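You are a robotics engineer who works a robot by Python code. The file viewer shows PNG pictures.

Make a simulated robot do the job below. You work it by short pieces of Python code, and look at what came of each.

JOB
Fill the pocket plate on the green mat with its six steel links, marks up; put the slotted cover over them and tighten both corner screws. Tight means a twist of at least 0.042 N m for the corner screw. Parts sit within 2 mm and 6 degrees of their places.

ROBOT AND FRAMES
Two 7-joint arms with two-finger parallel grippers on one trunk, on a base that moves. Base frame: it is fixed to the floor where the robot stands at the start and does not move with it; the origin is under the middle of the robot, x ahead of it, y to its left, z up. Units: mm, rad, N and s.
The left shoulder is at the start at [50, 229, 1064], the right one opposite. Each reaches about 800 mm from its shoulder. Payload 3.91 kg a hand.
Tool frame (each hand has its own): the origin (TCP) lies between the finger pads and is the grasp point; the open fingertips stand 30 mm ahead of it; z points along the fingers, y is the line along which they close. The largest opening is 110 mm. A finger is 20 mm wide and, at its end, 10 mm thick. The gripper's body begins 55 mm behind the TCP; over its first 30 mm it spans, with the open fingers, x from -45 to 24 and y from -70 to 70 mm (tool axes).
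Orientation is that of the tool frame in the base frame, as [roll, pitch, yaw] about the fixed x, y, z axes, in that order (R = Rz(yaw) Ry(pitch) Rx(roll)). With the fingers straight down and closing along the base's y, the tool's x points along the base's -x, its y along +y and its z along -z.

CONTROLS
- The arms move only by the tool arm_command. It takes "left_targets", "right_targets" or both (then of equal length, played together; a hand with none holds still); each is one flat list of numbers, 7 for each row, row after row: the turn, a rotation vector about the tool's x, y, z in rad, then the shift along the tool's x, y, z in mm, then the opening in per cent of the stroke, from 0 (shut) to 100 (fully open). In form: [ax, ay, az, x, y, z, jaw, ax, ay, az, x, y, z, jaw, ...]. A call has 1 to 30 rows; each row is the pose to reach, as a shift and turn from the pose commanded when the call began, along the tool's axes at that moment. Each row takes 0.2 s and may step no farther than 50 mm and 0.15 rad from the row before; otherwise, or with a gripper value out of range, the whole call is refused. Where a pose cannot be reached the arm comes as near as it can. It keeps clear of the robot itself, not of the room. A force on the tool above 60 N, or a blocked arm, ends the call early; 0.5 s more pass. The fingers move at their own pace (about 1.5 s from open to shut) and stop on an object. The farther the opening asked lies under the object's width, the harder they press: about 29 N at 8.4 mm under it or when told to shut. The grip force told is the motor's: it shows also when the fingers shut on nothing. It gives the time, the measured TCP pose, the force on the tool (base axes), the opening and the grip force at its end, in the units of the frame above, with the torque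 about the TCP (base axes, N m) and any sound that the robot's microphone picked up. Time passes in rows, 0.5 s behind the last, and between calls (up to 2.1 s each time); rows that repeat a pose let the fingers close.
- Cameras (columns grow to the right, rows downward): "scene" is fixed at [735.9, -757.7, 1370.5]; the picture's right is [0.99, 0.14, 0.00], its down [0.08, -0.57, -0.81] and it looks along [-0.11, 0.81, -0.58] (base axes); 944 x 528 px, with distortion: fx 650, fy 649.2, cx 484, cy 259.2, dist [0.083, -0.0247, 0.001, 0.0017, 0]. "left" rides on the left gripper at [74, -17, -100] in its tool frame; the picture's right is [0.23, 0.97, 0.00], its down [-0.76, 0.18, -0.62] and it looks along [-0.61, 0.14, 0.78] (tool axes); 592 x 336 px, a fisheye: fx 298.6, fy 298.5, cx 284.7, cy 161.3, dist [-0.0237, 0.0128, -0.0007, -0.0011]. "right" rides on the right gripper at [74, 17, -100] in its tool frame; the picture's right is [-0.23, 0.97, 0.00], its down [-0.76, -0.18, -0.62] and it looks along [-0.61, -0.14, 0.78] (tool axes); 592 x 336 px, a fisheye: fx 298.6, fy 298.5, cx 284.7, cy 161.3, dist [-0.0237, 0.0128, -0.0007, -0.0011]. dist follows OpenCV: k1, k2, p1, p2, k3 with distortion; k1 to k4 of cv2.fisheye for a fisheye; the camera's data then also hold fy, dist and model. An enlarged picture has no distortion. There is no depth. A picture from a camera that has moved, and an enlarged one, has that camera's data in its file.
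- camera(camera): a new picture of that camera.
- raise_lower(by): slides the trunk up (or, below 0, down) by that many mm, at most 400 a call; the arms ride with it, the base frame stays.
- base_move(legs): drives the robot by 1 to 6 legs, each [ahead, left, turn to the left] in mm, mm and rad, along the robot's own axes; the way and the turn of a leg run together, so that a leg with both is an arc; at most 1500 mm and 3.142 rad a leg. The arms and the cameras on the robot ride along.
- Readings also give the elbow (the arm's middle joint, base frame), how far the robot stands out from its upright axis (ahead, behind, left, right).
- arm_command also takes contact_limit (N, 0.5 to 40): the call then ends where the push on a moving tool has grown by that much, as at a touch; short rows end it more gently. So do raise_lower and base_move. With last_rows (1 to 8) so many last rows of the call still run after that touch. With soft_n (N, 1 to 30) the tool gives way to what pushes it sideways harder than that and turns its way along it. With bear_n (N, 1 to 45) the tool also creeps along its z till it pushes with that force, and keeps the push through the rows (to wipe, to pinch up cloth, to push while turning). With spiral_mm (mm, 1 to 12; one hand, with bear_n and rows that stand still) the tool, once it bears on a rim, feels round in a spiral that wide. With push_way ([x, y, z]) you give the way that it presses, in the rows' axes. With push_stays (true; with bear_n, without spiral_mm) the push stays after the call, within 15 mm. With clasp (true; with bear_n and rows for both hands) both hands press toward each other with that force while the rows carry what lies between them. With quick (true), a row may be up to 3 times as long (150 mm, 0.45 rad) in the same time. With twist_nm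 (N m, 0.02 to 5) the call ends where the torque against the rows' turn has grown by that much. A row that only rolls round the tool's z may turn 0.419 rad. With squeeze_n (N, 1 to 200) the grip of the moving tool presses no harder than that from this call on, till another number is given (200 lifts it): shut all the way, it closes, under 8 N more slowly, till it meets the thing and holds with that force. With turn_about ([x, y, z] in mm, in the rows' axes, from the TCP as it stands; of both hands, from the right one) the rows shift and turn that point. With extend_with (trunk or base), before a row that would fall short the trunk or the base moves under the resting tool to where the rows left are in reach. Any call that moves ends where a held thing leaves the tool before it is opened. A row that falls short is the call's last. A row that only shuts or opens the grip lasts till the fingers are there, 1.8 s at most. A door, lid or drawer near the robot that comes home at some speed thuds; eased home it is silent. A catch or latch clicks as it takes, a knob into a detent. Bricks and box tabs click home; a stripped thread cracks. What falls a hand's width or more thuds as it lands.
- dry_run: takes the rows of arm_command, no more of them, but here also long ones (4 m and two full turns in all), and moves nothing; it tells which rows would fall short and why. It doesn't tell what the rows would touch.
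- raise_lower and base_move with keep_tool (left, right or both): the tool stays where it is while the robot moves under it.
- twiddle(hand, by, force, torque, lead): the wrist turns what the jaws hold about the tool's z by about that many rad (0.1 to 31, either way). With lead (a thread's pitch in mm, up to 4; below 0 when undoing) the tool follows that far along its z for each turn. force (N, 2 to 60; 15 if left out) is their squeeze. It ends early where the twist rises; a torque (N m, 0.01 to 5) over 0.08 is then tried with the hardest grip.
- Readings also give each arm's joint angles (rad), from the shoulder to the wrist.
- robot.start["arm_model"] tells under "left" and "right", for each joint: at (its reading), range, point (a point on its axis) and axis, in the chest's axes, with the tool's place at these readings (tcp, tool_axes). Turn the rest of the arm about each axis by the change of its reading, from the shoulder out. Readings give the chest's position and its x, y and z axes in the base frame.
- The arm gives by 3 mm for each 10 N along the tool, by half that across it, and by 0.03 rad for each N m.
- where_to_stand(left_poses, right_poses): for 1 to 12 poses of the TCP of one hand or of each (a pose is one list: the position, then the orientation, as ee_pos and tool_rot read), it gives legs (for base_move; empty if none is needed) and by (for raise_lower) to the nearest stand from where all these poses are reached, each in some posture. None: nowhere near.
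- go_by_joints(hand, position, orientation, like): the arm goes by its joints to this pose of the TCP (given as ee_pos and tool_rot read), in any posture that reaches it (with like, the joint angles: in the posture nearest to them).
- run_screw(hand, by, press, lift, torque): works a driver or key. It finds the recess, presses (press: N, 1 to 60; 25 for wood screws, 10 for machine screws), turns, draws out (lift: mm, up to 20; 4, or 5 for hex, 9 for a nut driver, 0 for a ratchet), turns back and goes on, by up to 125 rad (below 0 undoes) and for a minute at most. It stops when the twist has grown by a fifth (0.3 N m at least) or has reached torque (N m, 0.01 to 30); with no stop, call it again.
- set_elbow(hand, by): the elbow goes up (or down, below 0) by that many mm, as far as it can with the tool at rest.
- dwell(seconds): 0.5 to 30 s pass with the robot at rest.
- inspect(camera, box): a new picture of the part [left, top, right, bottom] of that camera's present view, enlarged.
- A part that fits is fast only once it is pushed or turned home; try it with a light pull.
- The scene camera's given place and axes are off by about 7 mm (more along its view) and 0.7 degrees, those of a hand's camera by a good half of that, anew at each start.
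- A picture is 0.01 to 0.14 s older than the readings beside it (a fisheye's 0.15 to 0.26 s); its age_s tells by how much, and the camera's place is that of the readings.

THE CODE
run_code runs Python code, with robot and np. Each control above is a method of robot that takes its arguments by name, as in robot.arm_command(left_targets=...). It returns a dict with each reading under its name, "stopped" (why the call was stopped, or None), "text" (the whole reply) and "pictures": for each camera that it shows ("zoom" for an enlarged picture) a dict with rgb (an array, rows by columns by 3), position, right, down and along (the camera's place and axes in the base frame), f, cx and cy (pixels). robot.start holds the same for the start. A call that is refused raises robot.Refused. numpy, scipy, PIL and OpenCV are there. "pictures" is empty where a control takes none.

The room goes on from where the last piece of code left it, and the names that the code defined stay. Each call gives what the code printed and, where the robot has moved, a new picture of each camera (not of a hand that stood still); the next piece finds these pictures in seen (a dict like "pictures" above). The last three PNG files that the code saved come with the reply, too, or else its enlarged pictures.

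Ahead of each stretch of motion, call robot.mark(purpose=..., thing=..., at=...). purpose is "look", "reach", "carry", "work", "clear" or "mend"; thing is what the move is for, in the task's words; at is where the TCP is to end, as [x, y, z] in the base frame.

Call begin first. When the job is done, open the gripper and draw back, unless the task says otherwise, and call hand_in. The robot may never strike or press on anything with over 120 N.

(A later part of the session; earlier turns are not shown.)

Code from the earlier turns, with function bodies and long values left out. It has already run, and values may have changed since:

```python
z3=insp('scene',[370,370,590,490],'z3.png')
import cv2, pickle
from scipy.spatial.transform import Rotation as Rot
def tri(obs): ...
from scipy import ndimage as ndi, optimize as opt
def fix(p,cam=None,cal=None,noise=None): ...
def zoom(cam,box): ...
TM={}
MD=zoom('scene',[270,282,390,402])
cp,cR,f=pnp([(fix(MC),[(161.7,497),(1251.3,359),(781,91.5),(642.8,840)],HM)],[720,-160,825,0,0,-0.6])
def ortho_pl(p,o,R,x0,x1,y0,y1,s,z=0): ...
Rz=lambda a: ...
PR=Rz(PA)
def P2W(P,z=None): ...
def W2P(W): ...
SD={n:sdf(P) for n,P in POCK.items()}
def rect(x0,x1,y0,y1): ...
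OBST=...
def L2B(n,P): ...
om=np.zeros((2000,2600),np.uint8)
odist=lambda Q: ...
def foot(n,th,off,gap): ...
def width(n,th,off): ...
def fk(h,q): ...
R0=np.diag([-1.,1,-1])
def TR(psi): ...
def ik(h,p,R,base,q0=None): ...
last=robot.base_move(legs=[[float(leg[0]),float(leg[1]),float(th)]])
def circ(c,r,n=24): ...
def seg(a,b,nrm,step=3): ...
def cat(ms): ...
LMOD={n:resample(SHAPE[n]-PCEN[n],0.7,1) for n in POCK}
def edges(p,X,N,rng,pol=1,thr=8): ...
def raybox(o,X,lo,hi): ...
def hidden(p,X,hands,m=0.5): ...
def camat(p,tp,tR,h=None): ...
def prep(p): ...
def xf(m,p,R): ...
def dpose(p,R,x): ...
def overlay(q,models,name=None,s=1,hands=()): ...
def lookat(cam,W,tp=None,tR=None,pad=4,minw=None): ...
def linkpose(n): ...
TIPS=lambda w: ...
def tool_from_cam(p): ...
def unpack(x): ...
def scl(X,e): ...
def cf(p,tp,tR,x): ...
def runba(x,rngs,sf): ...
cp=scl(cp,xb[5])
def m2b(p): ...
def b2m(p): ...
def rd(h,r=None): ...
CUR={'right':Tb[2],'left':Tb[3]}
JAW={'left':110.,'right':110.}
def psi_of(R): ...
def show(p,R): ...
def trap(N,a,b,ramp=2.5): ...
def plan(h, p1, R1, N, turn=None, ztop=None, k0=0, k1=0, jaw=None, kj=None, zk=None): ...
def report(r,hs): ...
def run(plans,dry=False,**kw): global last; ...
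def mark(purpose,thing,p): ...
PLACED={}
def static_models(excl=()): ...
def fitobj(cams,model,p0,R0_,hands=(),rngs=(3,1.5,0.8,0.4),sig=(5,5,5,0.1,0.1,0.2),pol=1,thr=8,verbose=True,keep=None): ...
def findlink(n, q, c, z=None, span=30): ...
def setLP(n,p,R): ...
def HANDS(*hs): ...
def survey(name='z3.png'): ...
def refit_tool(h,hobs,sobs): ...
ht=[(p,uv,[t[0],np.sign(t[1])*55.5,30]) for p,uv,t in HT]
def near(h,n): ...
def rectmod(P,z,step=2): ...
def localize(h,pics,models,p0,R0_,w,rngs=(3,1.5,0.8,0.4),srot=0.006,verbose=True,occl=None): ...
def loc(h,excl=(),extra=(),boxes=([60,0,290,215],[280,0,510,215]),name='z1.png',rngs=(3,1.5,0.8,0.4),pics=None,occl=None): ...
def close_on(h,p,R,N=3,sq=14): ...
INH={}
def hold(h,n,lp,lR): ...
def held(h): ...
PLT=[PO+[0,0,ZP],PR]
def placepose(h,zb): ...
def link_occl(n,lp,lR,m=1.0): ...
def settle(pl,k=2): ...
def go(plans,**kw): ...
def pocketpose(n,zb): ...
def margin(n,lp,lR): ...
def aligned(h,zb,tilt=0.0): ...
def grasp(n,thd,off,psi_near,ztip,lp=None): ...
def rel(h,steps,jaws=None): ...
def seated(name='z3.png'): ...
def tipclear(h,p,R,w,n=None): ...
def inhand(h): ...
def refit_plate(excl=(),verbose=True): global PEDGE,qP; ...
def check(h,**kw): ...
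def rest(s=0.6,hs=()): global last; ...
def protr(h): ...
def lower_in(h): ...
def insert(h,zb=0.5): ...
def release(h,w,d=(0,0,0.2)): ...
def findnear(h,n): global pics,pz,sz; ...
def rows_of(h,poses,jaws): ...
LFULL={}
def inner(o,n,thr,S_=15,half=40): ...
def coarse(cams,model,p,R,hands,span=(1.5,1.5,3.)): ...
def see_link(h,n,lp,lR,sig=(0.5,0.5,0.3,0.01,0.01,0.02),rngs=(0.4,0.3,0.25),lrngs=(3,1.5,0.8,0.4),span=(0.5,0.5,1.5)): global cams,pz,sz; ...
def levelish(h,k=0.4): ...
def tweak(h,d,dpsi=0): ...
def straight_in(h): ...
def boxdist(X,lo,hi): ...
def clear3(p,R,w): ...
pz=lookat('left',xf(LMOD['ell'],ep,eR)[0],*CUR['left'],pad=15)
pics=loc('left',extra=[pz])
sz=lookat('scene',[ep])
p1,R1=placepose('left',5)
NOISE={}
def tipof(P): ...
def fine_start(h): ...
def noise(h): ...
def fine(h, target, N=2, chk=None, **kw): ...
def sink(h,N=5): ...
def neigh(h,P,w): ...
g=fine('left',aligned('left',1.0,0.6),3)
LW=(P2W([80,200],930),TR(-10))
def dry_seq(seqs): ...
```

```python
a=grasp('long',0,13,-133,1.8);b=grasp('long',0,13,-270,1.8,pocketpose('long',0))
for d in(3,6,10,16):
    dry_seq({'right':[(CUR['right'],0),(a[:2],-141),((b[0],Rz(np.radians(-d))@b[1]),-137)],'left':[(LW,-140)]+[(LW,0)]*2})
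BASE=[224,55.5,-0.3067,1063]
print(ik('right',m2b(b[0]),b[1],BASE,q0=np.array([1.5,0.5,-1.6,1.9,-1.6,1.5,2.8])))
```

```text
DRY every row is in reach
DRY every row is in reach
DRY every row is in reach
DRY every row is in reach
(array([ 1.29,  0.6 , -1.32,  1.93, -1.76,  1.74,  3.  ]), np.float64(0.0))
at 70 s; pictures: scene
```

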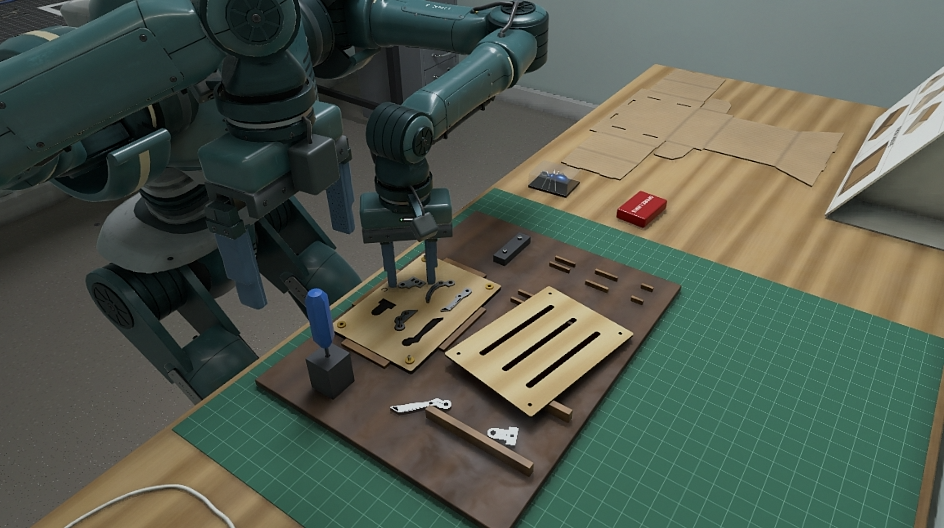

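```python
DRV=P2W(np.array([[1.35,-153.4,z] for z in np.arange(860,940,5.)]))
def drv_clear(h,poses):
    sg=1 if h=='right' else -1
    bx=[([-12,-70,-60],[12,70,30]),([-30,-70,-105],[30,70,-55]),([-46,-20,-105],[0,20,-60]),([-45,-45,-240],[45,45,-100]),([40,sg*19-24,-135],[105,sg*19+24,-80])]
    d=min(boxdist((DRV-p)@R,lo,hi).min() for p,R in poses for lo,hi in bx)-15;print('driver clearance %.0f'%d);return d
gp_,gR,w=grasp('long',82,-6.5,-51,1.8);tipclear('right',gp_,gR,74,'long')
pr_=plan('right',gp_+[0,0,10],gR,21,k0=0,k1=4,jaw=74,kj=(2,9));assert drv_clear('right',pr_[0]+[(gp_,gR)])>10
pl=plan('left',*LW,21,turn=-142,k0=1,k1=0,zk=[(4,865)],jaw=60,kj=(4,9))
mark('reach','steel link (long toothed)',gp_)
go({'left':pl,'right':pr_});rest(0.9)
refit_plate();findnear('right','long');seated()
overlay(fix(sz),[xf(TIPS(last['right_grip_width']+1),*CUR['right'])],'z2.png',1.4);
```

```text
finger clearance to fixtures 15.70 to link [3.3  3.04]
driver clearance 14
aim  tip [ 80. 200. 900.] psi -10.00 tilt [-0.  0.]
aim  tip [ 102.19 -120.87  823.4 ] psi -51.44 tilt [-0. -0.]
stopped: None t 74.7 ["left joints allow a turn about the tool's z of: [0.524, -5.411]", "right joints allow a turn about the tool's z of: [4.189, -1.745]"]
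left read tip [ 79.57 199.64 899.91] psi -9.96 tilt [-0.15 -0.18] F [0.6, 0.5, 0.9] T [0.01, 0.0, 0.01] w 59.4 0.1 
   q [1.625, 0.504, -1.475, 1.592, -1.515, 1.693, -2.363] elbow [-108.84  428.43 1084.1 ] chest z 1064.8
right read tip [ 101.39 -121.71  825.21] psi -51.44 tilt [-0.23 -0.04] F [0.6, -0.2, -0.4] T [0.01, 0.0, -0.01] w 74.1 0.1 
   q [1.686, 0.831, -1.787, 1.794, -1.522, 1.428, -1.152] elbow [ -46.61 -375.65 1085.6 ] chest z 1064.8
plate [-0.49  0.11] yaw 0.03
fit [ 107.16 -125.26  816.6 ] rot [136.56   0.    -0.  ] d [0.04 0.02 0.  ] sd [0.02 0.01 0.  ] [0.   0.   0.03] bias [0.05] n [199] inl 0.95
loc right d [ 1.49  0.9  -0.07] [0.11 0.01 0.01] bias [-0.02  0.06  0.1 ] sd [0.01 0.01 0.02] n 703 266 inl 0.94
seen tip [ 102.68 -119.78  824.18] psi -51.43 tilt [-0.13  0.11]  vs aim [0.49 1.09 0.78]
claw claw offset [0.17 0.2 ] yaw -0.47 min gap 0.25 bottom over plate -3.26..-2.79
three Traceback (most recent call last):
  File "code63", line 11, in <module>
    refit_plate();findnear('right','long');seated()
                                           ~~~~~~^^
  File "code37", line 8, in seated
    print(n,end=' ');lp,lR=fitobj([q],LMOD[n],*pocketpose(n,-3),HANDS('left','right'),rngs=(1,0.6,0.4),sig=(0.3,0.3,1,0.02,0.02,0.02),pol=0,verbose=False);margin(n,lp,lR)
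                           ~~~~~~^^^^^^^^^^^^^^^^^^^^^^^^^^^^^^^^^^^^^^^^^^^^^^^^^^^^^^^^^^^^^^^^^^^^^^^^^^^^^^^^^^^^^^^^^^^^^^^^^^^^^^^^^^^^^^^^^^^^^^^^^
  File "code26", line 13, in fitobj
    r=opt.least_squares(res,x,x_scale='jac');x=r.x
  File "code26", line 11, in res
    r=np.concatenate([(((proj(q,M@R.T+p)-u)*n).sum(1)/sc+x[6+j])/0.1 for q,M,u,n,sc,j in data]);c=max(1,rng*2);res.r=r
ValueError: need at least one array to concatenate
at 76 s; pictures: scene, right, left, z1.png
```

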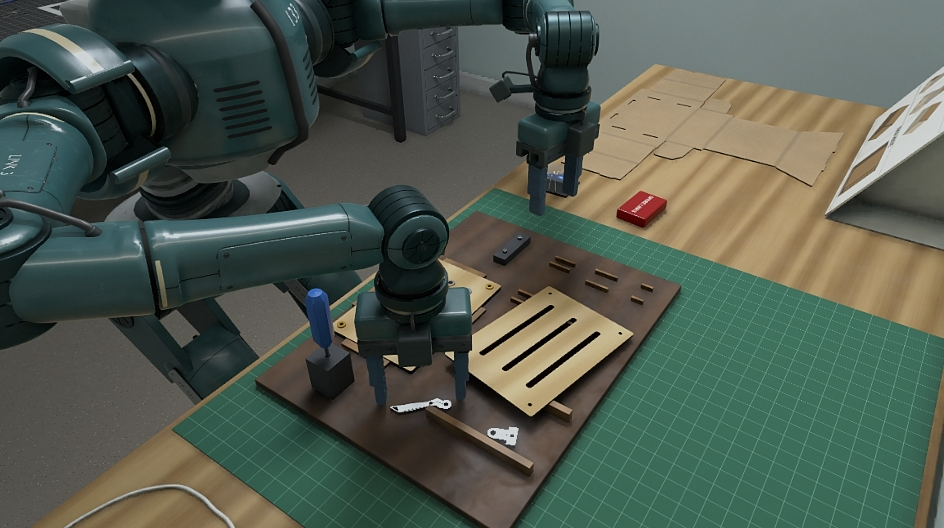

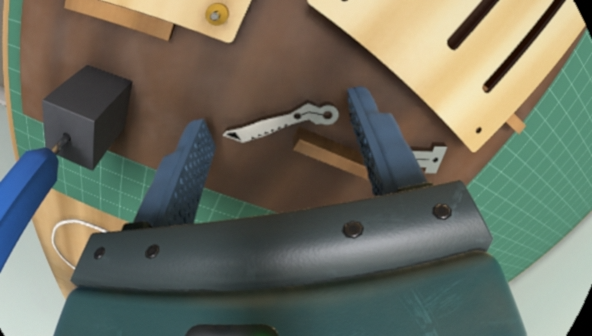

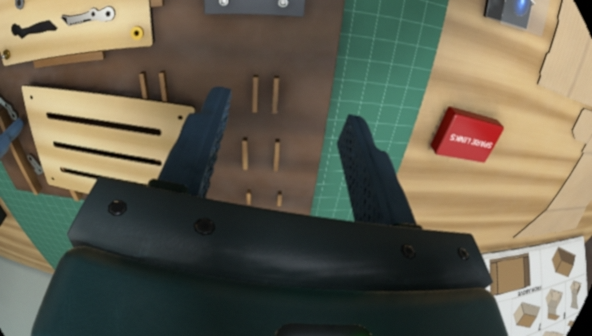

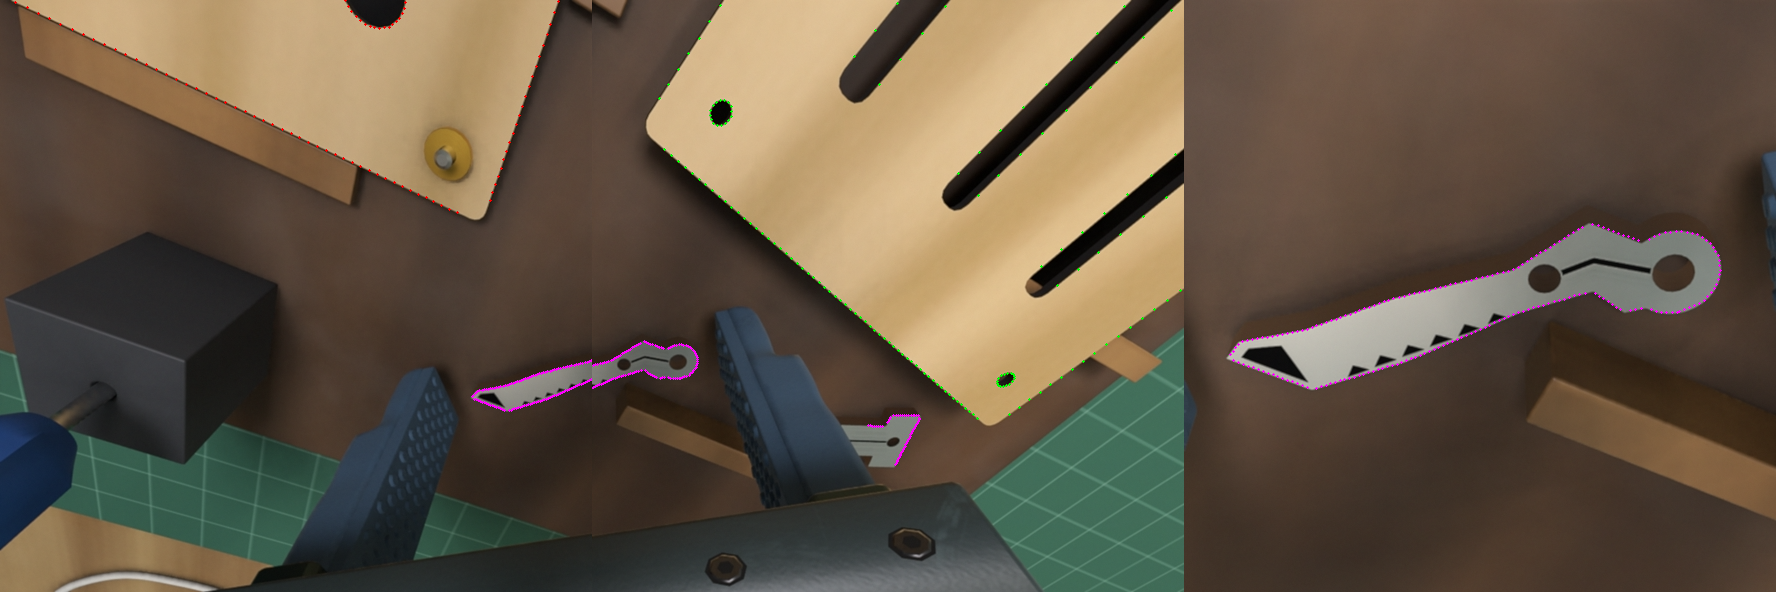

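```python
q=camat(pz,*CUR['right'])
LFULL['long']=cat([LMOD['long']]+inner(ortho_pl(q,*linkpose('long'),-40,40,-40,40,15),'long',0))
sz=lookat('scene',[tipof(CUR['right'])],minw=[130,72]);overlay(fix(sz),[xf(TIPS(last['right_grip_width']+1),*CUR['right'])],'z2.png',1.6)
print('rail corners',[W2P(tri([(q,a),(fix(z3),b)])[0]) for a,b in(((1552-1184,377),(256,155)),((1527-1184,421),(237,176)))],OBST[6][0])
q0=camat(pics[0],*CUR['right']);print('driver shaft',W2P(tri([(q0,(103,391)),(fix(MD),(462,321))])[0]))
loc('left',name=None);pL=camat(prep(zoom('left',[0,0,160,80])),*CUR['left'])
```

```text
rail corners [array([ 118.35, -125.19,  825.18]), array([ 118.62, -132.95,  825.02])] [[ 117.8 -132.4]
 [ 247.  -132.4]
 [ 247.  -124.6]
 [ 117.8 -124.6]]
driver shaft [   1.76 -153.85  856.38]
loc left d [ 0.22  0.12 -0.94] [-0.03  0.2   0.09] bias [0.04 0.17 0.05] sd [0.04 0.03 0.03] n 253 429 inl 0.92
seen tip [ 79.78 200.09 898.87] psi -9.83 tilt [-0.28 -0.14]  vs aim [-0.22  0.09 -1.13]
at 76 s; pictures: z2.png
```

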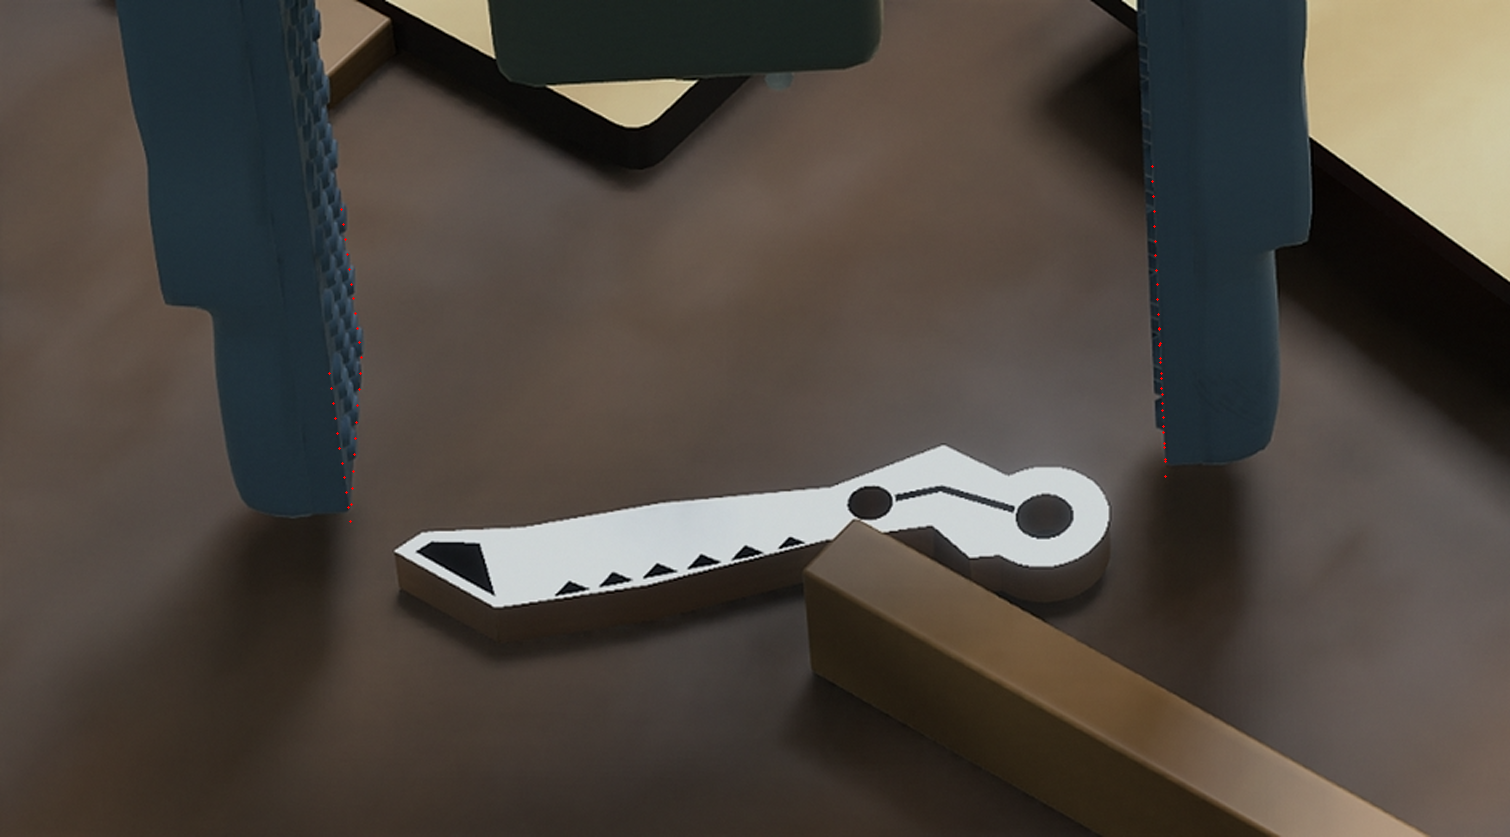

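```python
ht2=[(p,uv,[np.sign(t[0])*9.6,t[1],30]) for p,uv,t in ht]
refit_tool('right',ht2[:4],[(sz,(349.5/1.6,513/1.6),[-9.6,-37.55,30]),(sz,(1166.5/1.6,465/1.6),[-9.6,37.55,30])]);print(TM['right'][0],show(*CUR['right']))
OBST[6]=(rect(118.4,247.5,-133,-125.1),14)
gp_,gR,w=grasp('long',82,-6.5,-51,1.9)
run({'right':plan('right',gp_,gR,4,k1=1)},contact_limit=5);rest(0.7)
pz=near('right','long');loc('right',extra=[pz],name=None)
tp,tR=CUR['right'];d=tR.T@(gp_-tp);print('left to go',d)
if np.linalg.norm(d)<2:
    run({'right':([(tp+tR@d*0.6,tR)]*2,[JAW['right'],0])},squeeze_n=16);rest(0.5)
    lp,lR=see_link('right','long',*linkpose('long'),span=(1.5,1.5,3))
    hold('right','long',lp,lR);print(INH['right'][1],Rot.from_matrix(R0@INH['right'][2]).as_euler('zyx',degrees=True))
```

```text
tool shift [ 0.4   0.02 -0.46] [ 0.03  0.4  -0.11 -0.48  0.32  0.06  0.05 -0.01  0.01 -0.27 -0.21  0.08]
[  75.53   22.14 -102.79] tip [ 102.45 -119.46  824.64] psi -51.43 tilt [-0.13  0.11]
aim  tip [ 102.19 -120.87  813.5 ] psi -51.44 tilt [-0. -0.]
stopped: None t 76.8 ["right joints allow a turn about the tool's z of: [4.189, -1.745]"]
right read tip [ 100.92 -126.14  812.19] psi -51.44 tilt [-0.14  0.03] F [-0.1, 0.4, 0.5] T [-0.01, 0.01, 0.02] w 74.1 0.0 
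   q [1.667, 0.838, -1.794, 1.798, -1.541, 1.407, -1.154] elbow [ -47.6  -375.91 1082.8 ] chest z 1064.7
loc right d [2.46 3.54 2.06] [ 0.07 -0.06  0.02] bias [-0.02  0.05  0.09] sd [0.01 0.01 0.02] n 689 209 inl 0.93
seen tip [ 101.56 -121.75  814.3 ] psi -51.42 tilt [-0.12  0.12]  vs aim [0.64 4.39 2.11]
left to go [0.37 1.03 0.8 ]
aim  tip [ 101.9  -121.18  813.82] psi -51.42 tilt [-0.12  0.12]
stopped: None t 78.4 ["right joints allow a turn about the tool's z of: [4.014, -1.745]"]
right read tip [ 102.   -122.92  811.59] psi -51.38 tilt [ 0.12 -0.2 ] F [-0.3, 0.2, 0.0] T [-0.01, -0.01, -0.02] w 65.5 14.2 
   q [1.667, 0.831, -1.798, 1.796, -1.546, 1.408, -1.148] elbow [ -48.22 -375.32 1080.3 ] chest z 1064.7
loc right d [0.91 0.92 0.56] [-0.1  -0.    0.04] bias [-0.02  0.06  0.05] sd [0.02 0.02 0.02] n 291 198 inl 0.97
seen tip [ 102.43 -120.99  813.26] psi -51.40 tilt [ 0.07 -0.26]  vs aim [ 0.53  0.2  -0.56]
fit [ 107.32 -125.3   816.7 ] rot [136.54   0.02   0.02] d [0.06 0.02 0.1 ] sd [0.01 0.01 0.01] [0.11 0.04 0.02] bias [0.05 0.03] n [322, 318] inl 0.95
[-6.44  1.13 26.59] [-172.07    0.27    0.1 ]
at 79 s; pictures: scene, right, z2.png
```

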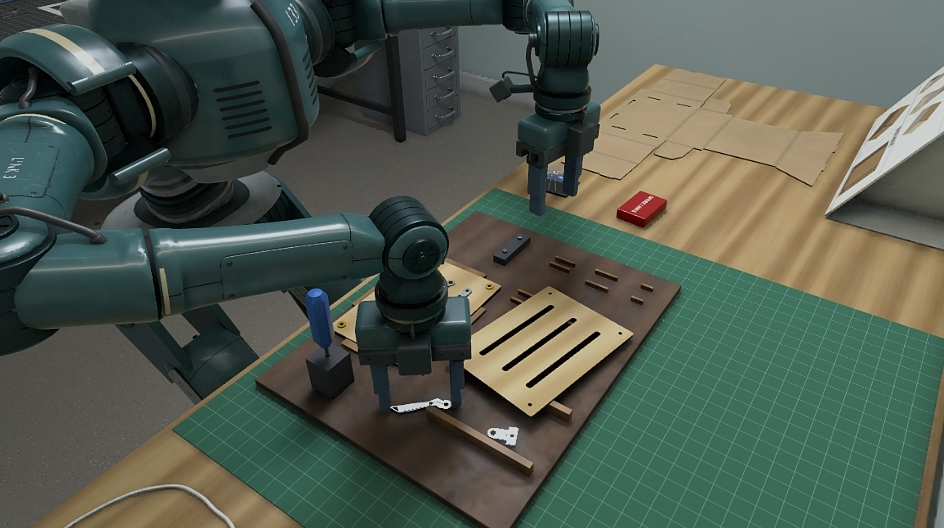

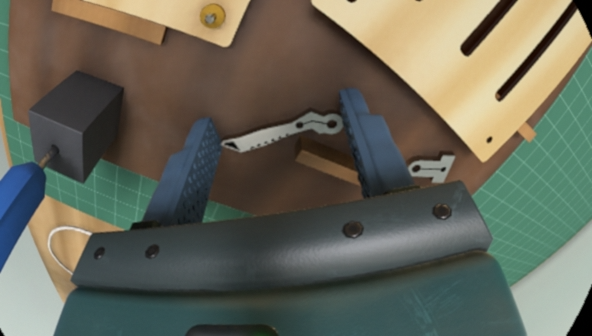

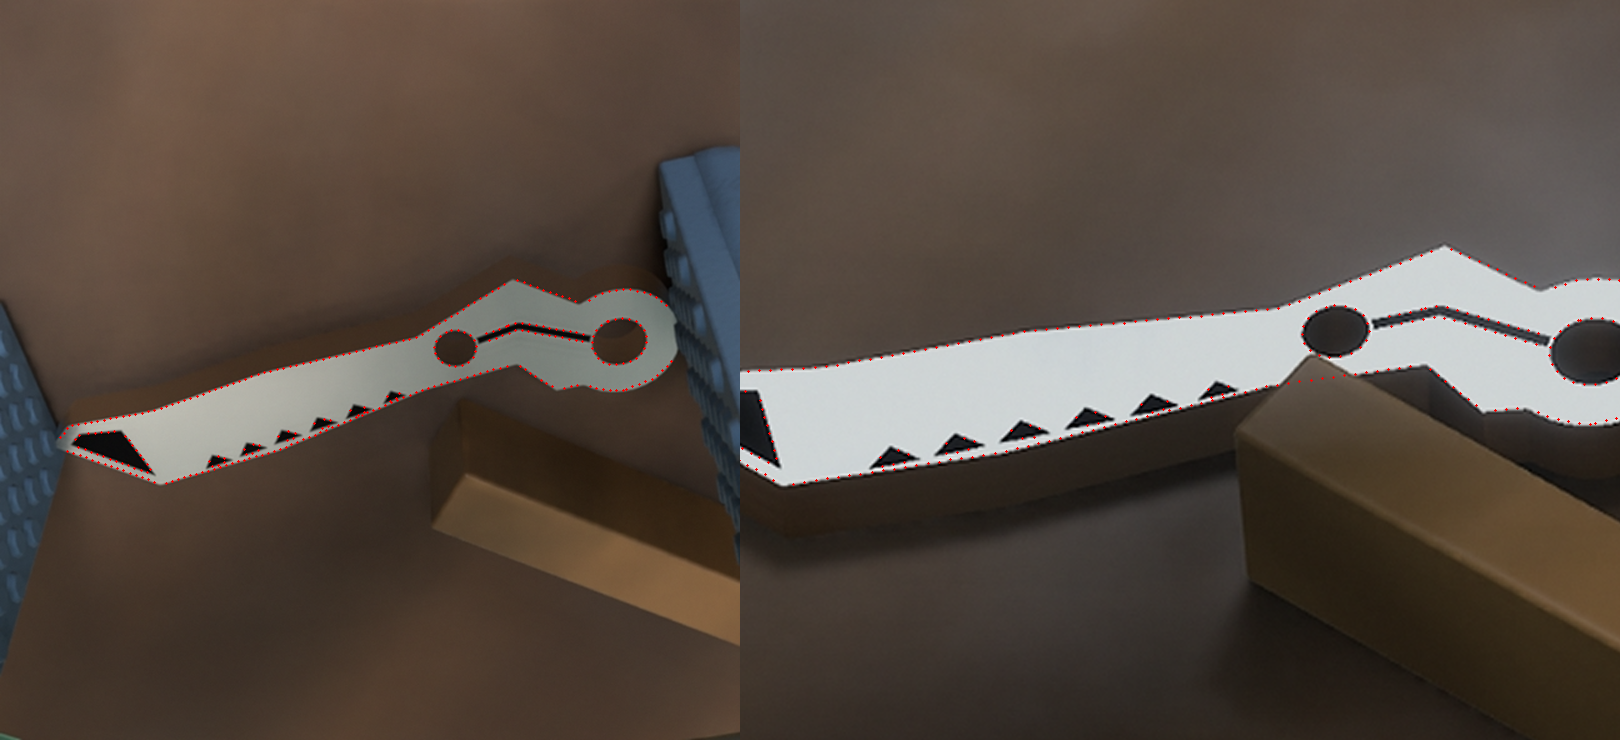

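```python
def run(plans,dry=False,**kw):
    global last
    a={h+'_targets':rows_of(h,*pl) for h,pl in plans.items()}
    if dry: t=robot.dry_run(**a)['text'];print('DRY',t);return t
    last=robot.arm_command(**a,**kw)
    for h,pl in plans.items():
        JAW[h]=pl[1][-1];print('aim ',show(*pl[0][-1]))
        CUR[h]=pl[0][-1] if not last['stopped'] and 'out of reach' not in last['text'] else rd(h)
    report(last,plans);return last
p1,R1=placepose('right',5);print(show(p1,R1))
pr_=plan('right',p1,R1,24,turn=-137,k0=3,k1=1,zk=[(4,850),(19,848)]);assert drv_clear('right',pr_[0])>8
mark('carry','steel link (long toothed)',placepose('right',-1.4)[0])
go({'right':pr_});rest(0.9)
check('right');print(INH['right'][1],Rot.from_matrix(R0@INH['right'][2]).as_euler('zyx',degrees=True))
neigh('right',aligned('right',-1),65.5);neigh('right',aligned('right',-1),69.3)
```

```text
tip [ 41.65 -34.01 824.16] psi 172.10 tilt [-0.26  0.13]
driver clearance 12
aim  tip [ 41.65 -34.01 824.16] psi 172.10 tilt [-0.26  0.13]
stopped: None t 84.1 ["right joints allow a turn about the tool's z of: [1.396, -4.538]"]
right read tip [ 42.1  -37.63 822.7 ] psi 172.08 tilt [-0.2   0.24] F [0.3, -1.5, -0.4] T [0.02, 0.0, 0.0] w 65.5 13.5 
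   q [1.745, 0.634, -1.847, 1.93, -1.494, 1.36, 1.548] elbow [ -15.88 -322.84 1102.7 ] chest z 1064.8
plate [-0.49  0.09] yaw 0.04
loc right d [1.04 1.07 0.37] [-0.15 -0.16  0.06] bias [0.07 0.03 0.05] sd [0.02 0.02 0.05] n 352 0 inl 0.98
seen tip [ 42.53 -34.46 824.01] psi 172.15 tilt [-0.01  0.12]  vs aim [ 0.87 -0.46 -0.16]
fit [ 35.9  -34.58 827.08] rot [ 0.06  0.11 -0.03] d [-0.22  0.17 -0.33] sd [0.02 0.03 0.03] [0.08 0.13 0.05] bias [0.03 0.02] n [317, 225] inl 0.91
long offset [ 0.75 -0.33] yaw 0.02 min gap -0.23 bottom over plate 4.46..4.51
[-6.55  1.01 26.92] [-172.1    -0.07    0.16]
to neighbours {'claw': np.float64(29.4), 'three': np.float64(22.3), 'femur': np.float64(2.2), 'ell': np.float64(31.8)}
to neighbours {'claw': np.float64(29.3), 'three': np.float64(23.5), 'femur': np.float64(0.9), 'ell': np.float64(30.7)}
at 85 s; pictures: scene, right, z2.png
```

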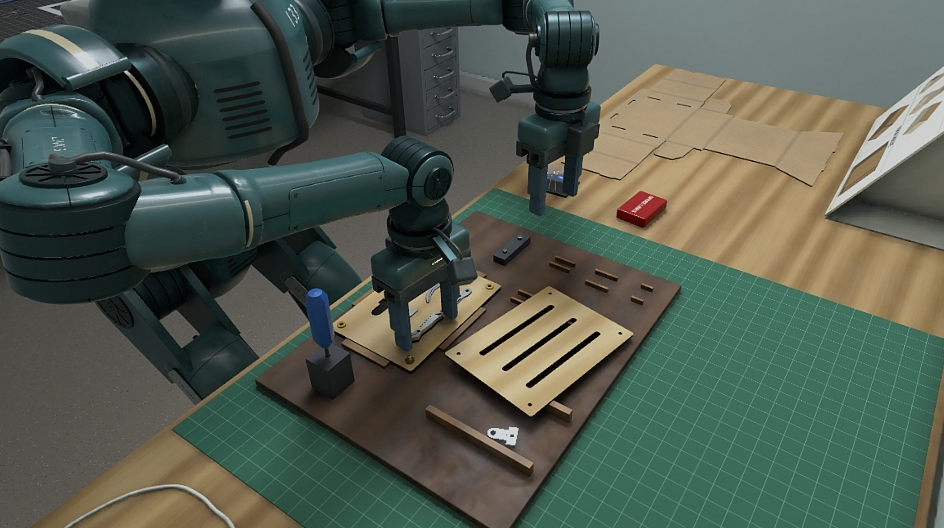

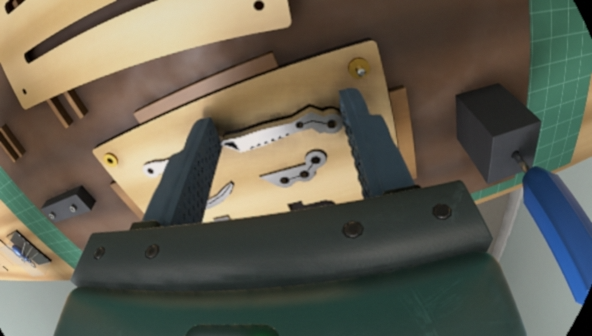

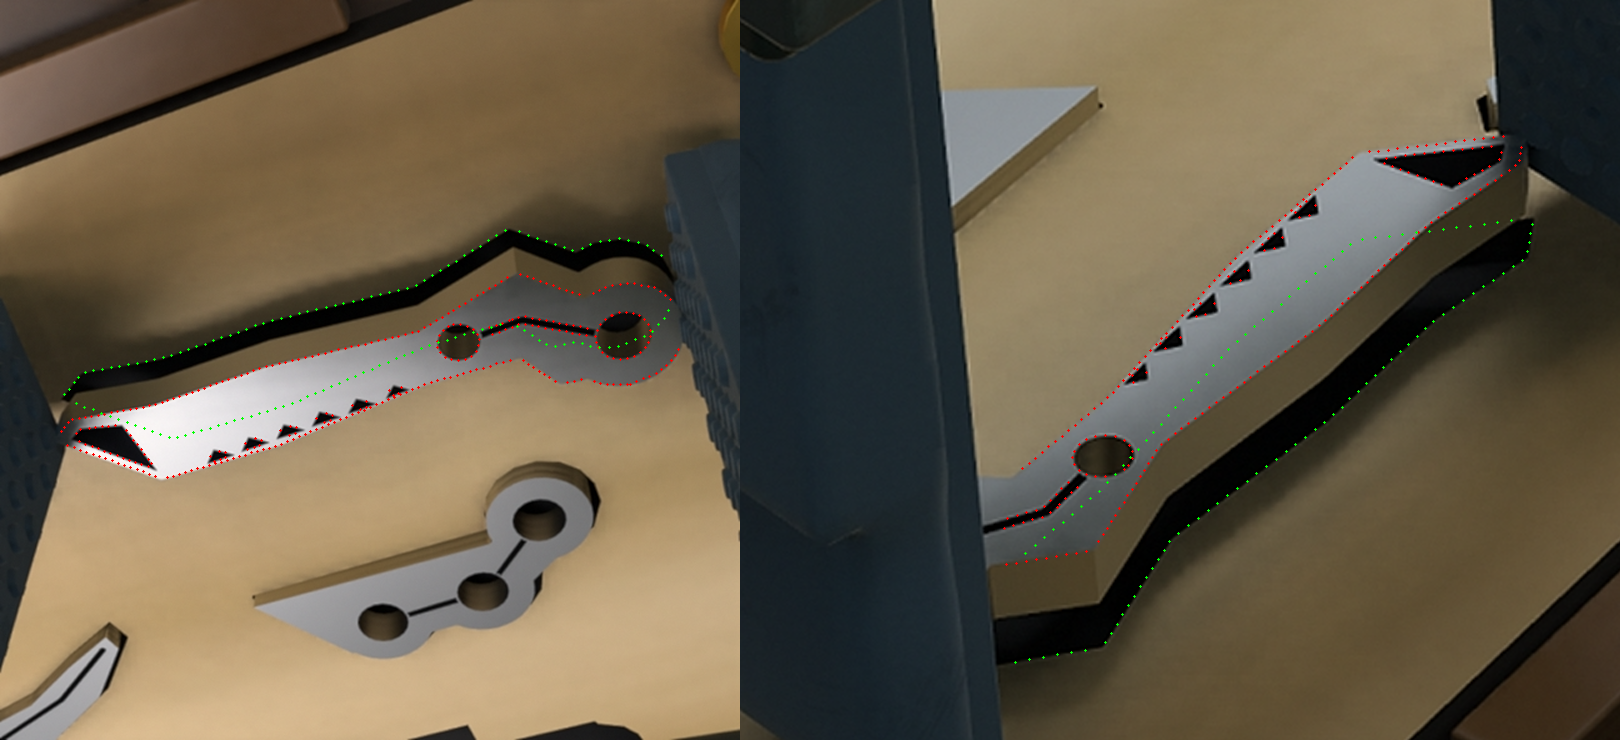

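```python
fine_start('right');g=fine('right',aligned('right',0.9),3)
if g>-0.1: sink('right')
```

```text
aim  tip [ 41.78 -34.14 820.42] psi 172.14 tilt [-0.01  0.12]
stopped: None t 86.1 ["right joints allow a turn about the tool's z of: [1.396, -4.538]"]
right read tip [ 40.53 -35.87 820.1 ] psi 172.20 tilt [-0.09  0.22] F [-0.2, 0.2, 0.1] T [-0.01, -0.01, -0.01] w 65.5 14.1 
   q [1.738, 0.634, -1.85, 1.934, -1.501, 1.354, 1.552] elbow [ -20.9  -323.27 1103.8 ] chest z 1064.8
right F [-0.2, -0.7, -0.1] T [-0.02, -0.04, 0.0] w 65.5 t 86.9
plate [-0.49  0.09] yaw 0.04
loc right d [0.88 0.47 0.53] [-0.09 -0.05  0.05] bias [0.06 0.02 0.05] sd [0.02 0.02 0.05] n 315 0 inl 0.99
seen tip [ 41.84 -33.96 821.  ] psi 172.16 tilt [-0.02  0.12]  vs aim [0.07 0.18 0.57]
fit [ 35.27 -34.1  824.16] rot [ 0.05  0.   -0.03] d [ 0.05 -0.02  0.08] sd [0.02 0.02 0.03] [0.08 0.12 0.05] bias [0.03 0.01] n [320, 226] inl 0.93
long offset [0.13 0.15] yaw 0.01 min gap 0.42 bottom over plate 1.54..1.57
noise now [0.03 0.09 0.29]
aim  tip [ 41.72 -34.12 817.8 ] psi 172.15 tilt [-0.02  0.12]
stopped: None t 88.1 ["right joints allow a turn about the tool's z of: [1.396, -4.538]"]
right read tip [ 40.75 -36.1  817.3 ] psi 172.08 tilt [-0.09  0.22] F [-0.6, 1.2, 0.5] T [-0.02, 0.01, 0.02] w 65.5 13.8 
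   q [1.735, 0.634, -1.852, 1.934, -1.506, 1.351, 1.553] elbow [ -19.34 -323.96 1102.6 ] chest z 1064.8
right F [0.4, -0.4, 0.7] T [-0.02, -0.01, -0.01] w 65.5 t 88.9
plate [-0.42  0.04] yaw 0.04
loc right d [0.2  0.69 0.85] [-0.1  -0.04  0.06] bias [0.03 0.02 0.05] sd [0.02 0.02 0.05] n 295 0 inl 0.99
seen tip [ 41.14 -34.45 818.34] psi 172.18 tilt [0.02 0.07]  vs aim [-0.57 -0.33  0.55]
fit [ 34.55 -34.57 821.45] rot [ 0.08  0.07 -0.1 ] d [-0.02  0.02 -0.05] sd [0.02 0.02 0.03] [0.08 0.13 0.05] bias [0.03 0.02] n [318, 227] inl 0.92
long offset [-0.66 -0.26] yaw 0.04 min gap -0.13 bottom over plate -1.21..-1.09
noise now [-0.38 -0.22  0.46]
at 89 s; pictures: scene, right, z2.png
```

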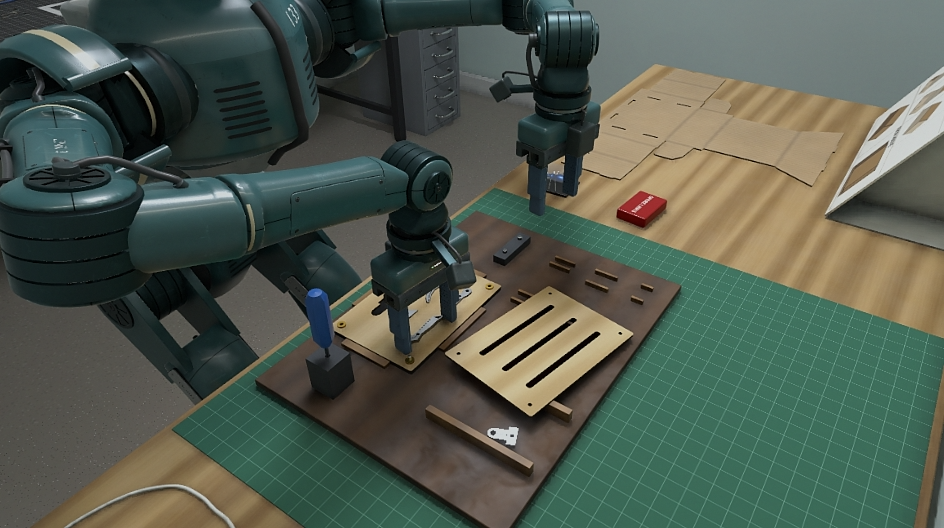

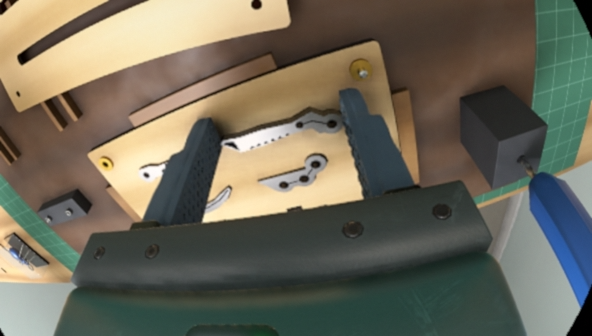

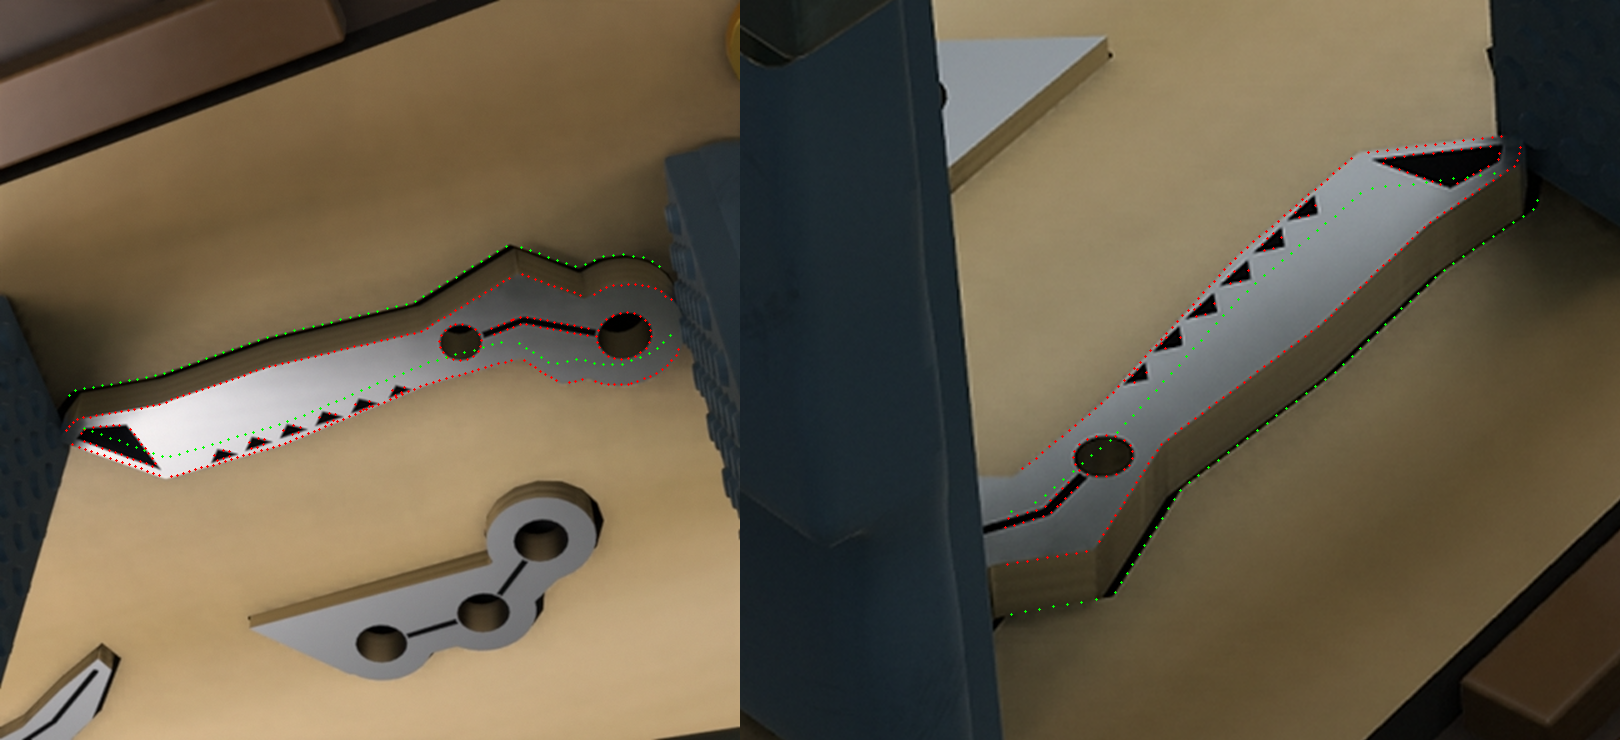

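```python
release('right',69.2,(0.3,0,0))
OBST[9]=(W2P(cp+np.c_[rect(-66.9,66.9,-94.7,94.7),np.zeros(4)]@cR.T)[:,:2],20)
om[:]=0
for P,h in OBST: cv2.fillPoly(om,[np.round(((P-[-100,-260])*5)[:,::-1]).astype(np.int32)],1)
od=ndi.distance_transform_edt(1-om)/5
for thd in range(40,112,3):
    best=None
    for off in np.arange(-10,10.1,0.5):
        lo,hi,a_,b_,e,t=width('tee',np.radians(thd),off)
        d=max(0,a_.min()-b_.max(),b_.min()-a_.max());ang=np.degrees(np.arctan2(d,hi-lo))
        inside=10-max(abs(a_-off).min(),abs(b_-off).min());c=odist(L2B('tee',foot('tee',np.radians(thd),off,2.5))).min()
        sc_=min(c,inside)
        if best is None or sc_>best[0]: best=(sc_,off,round(c,1),round(ang),round(inside,1),round(hi-lo,1),a_[[0,-1]],b_[[0,-1]])
    print(thd,*best[1:])
```

```text
aim  tip [ 41.44 -34.45 818.34] psi 172.18 tilt [0.02 0.07]
stopped: None t 89.9 ["right joints allow a turn about the tool's z of: [1.396, -4.538]"]
right read tip [ 40.74 -36.13 817.3 ] psi 172.08 tilt [-0.09  0.16] F [-0.5, -0.1, -0.7] T [-0.02, 0.01, 0.01] w 68.6 0.0 
   q [1.735, 0.632, -1.852, 1.934, -1.506, 1.351, 1.553] elbow [ -19.34 -323.96 1102.6 ] chest z 1064.8
40 4.5 0.7 13 0.7 29.0 [-4.84 -5.37] [2.05 2.27]
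43 5.0 2.4 10 0.8 29.4 [-4.18 -4.89] [1.19 1.4 ]
46 2.0 0.9 13 0.8 31.3 [-7.16 -7.9 ] [0.33 0.54]
49 1.5 1.8 12 1.4 31.8 [-7.12 -8.39] [-0.54 -0.33]
52 1.0 2.6 9 2.5 32.1 [-6.49 -8.31] [-1.4  -1.08]
55 0.5 3.5 6 3.8 32.4 [-5.67 -8.18] [-2.17 -1.94]
58 0.5 5.0 3 4.5 32.6 [-5.  -7.5] [-3.03 -2.8 ]
61 -0.5 5.5 2 5.4 32.8 [-5.07 -6.64] [-3.89 -3.64]
64 -1.0 6.4 0 6.3 32.9 [-4.74 -5.9 ] [-4.73 -4.48]
67 -1.5 6.0 0 6.3 32.9 [-4.03 -5.17] [-5.55 -5.17]
70 -1.0 4.9 2 5.2 32.8 [-3.3  -4.57] [-6.37 -5.81]
73 -0.5 3.9 5 3.9 32.6 [-2.39 -3.96] [-7.16 -6.61]
76 0.0 2.9 6 2.8 32.3 [-1.65 -3.96] [-7.94 -7.23]
79 0.5 1.9 8 1.7 32.0 [-0.72 -3.48] [-8.69 -7.84]
82 7.5 1.9 0 1.5 30.9 [-0.27 -2.4 ] [-2.46 -0.96]
85 6.0 2.1 0 2.5 30.9 [-0.55 -1.75] [-3.88 -1.48]
88 5.0 1.9 0 5.2 30.7 [ 0.24 -0.81] [-5.    9.41]
91 5.0 0.6 12 6.2 31.1 [ 1.18 -0.02] [ 7.84 10.64]
94 -10.0 0.0 0 0.8 30.5 [-0.14 -0.75] [-1.07 -0.02]
97 -10.0 0.0 0 0.3 30.3 [-0.14 -0.3 ] [-0.98 -0.09]
100 -10.0 0.0 0 0.2 30.1 [-0.05 -0.21] [-0.61 -0.02]
103 -10.0 0.0 0 0.2 29.7 [-0.17 -0.17] [-0.54 -0.1 ]
106 -10.0 0.0 0 0.2 29.2 [-0.02 -0.16] [-0.35 -0.06]
109 -10.0 0.0 0 0.0 28.6 [-0.04 -0.04] [-0.32 -0.04]
at 90 s; pictures: scene, right
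```

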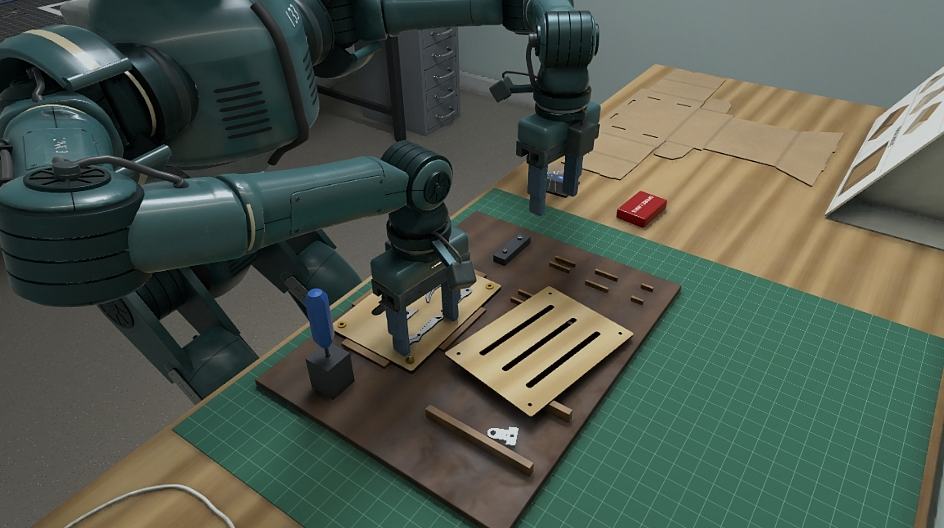

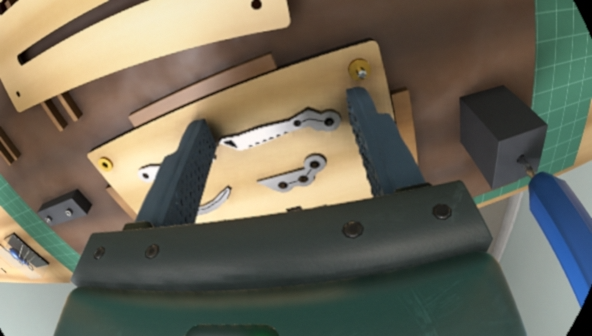

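```python
gp_,gR,w=grasp('tee',64,-1,-272,1.9);tipclear('right',gp_,gR,41,'tee');b=grasp('tee',64,-1,-206,1.9,pocketpose('tee',0));neigh('right',b[:2],40);drv_clear('right',[b[:2]])
pr_=plan('right',gp_+[0,0,16],gR,16,turn=-84,k0=1,k1=2,zk=[(4,858),(11,858)],jaw=41,kj=(4,9));assert drv_clear('right',pr_[0])>8
mark('reach','steel link (T)',gp_)
go({'right':pr_});rest(0.9)
findnear('right','tee')
refit_plate();seated()
```

```text
finger clearance to fixtures 6.39 to link [3.49 3.32]
to neighbours {'claw': np.float64(24.3), 'three': np.float64(10.8), 'femur': np.float64(26.2), 'ell': np.float64(15.1), 'long': np.float64(25.0)}
driver clearance 38
driver clearance 38
aim  tip [ 201.57 -107.98  829.5 ] psi 88.43 tilt [-0.  0.]
stopped: None t 93.3 ["right joints allow a turn about the tool's z of: [0.524, -5.411]"]
right read tip [ 199.74 -110.58  826.61] psi 88.26 tilt [-0.14  0.41] F [-0.2, 0.3, 0.3] T [-0.04, 0.0, -0.02] w 40.7 0.1 
   q [1.721, 0.592, -1.881, 1.295, -1.381, 1.386, 2.407] elbow [ -15.93 -311.52 1099.2 ] chest z 1063.5
fit [ 202.57 -106.85  816.6 ] rot [-65.58   0.     0.  ] d [ 0.05 -0.02  0.  ] sd [0.04 0.02 0.  ] [0.  0.  0.1] bias [0.04] n [85] inl 0.95
loc right d [ 0.74  1.83 -0.78] [ 0.19 -0.05  0.  ] bias [0.09 0.11 0.06] sd [0.01 0.02 0.02] n 425 718 inl 0.94
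seen tip [ 200.47 -107.07  827.53] psi 88.37 tilt [-0.05  0.4 ]  vs aim [-1.1   0.91 -1.97]
plate [-0.44  0.47] yaw 0.21
claw claw offset [0.26 0.28] yaw -0.21 min gap 0.19 bottom over plate -2.98..-2.80
three three offset [0.28 0.37] yaw -0.63 min gap 0.07 bottom over plate -2.67..-2.53
femur femur offset [0.19 0.22] yaw -0.14 min gap 0.27 bottom over plate -2.57..-2.49
ell Traceback (most recent call last):
  File "code69", line 6, in <module>
    refit_plate();seated()
                  ~~~~~~^^
  File "code37", line 8, in seated
    print(n,end=' ');lp,lR=fitobj([q],LMOD[n],*pocketpose(n,-3),HANDS('left','right'),rngs=(1,0.6,0.4),sig=(0.3,0.3,1,0.02,0.02,0.02),pol=0,verbose=False);margin(n,lp,lR)
                           ~~~~~~^^^^^^^^^^^^^^^^^^^^^^^^^^^^^^^^^^^^^^^^^^^^^^^^^^^^^^^^^^^^^^^^^^^^^^^^^^^^^^^^^^^^^^^^^^^^^^^^^^^^^^^^^^^^^^^^^^^^^^^^^
  File "code26", line 13, in fitobj
    r=opt.least_squares(res,x,x_scale='jac');x=r.x
  File "code26", line 11, in res
    r=np.concatenate([(((proj(q,M@R.T+p)-u)*n).sum(1)/sc+x[6+j])/0.1 for q,M,u,n,sc,j in data]);c=max(1,rng*2);res.r=r
ValueError: need at least one array to concatenate
at 94 s; pictures: scene, right, z1.png
```

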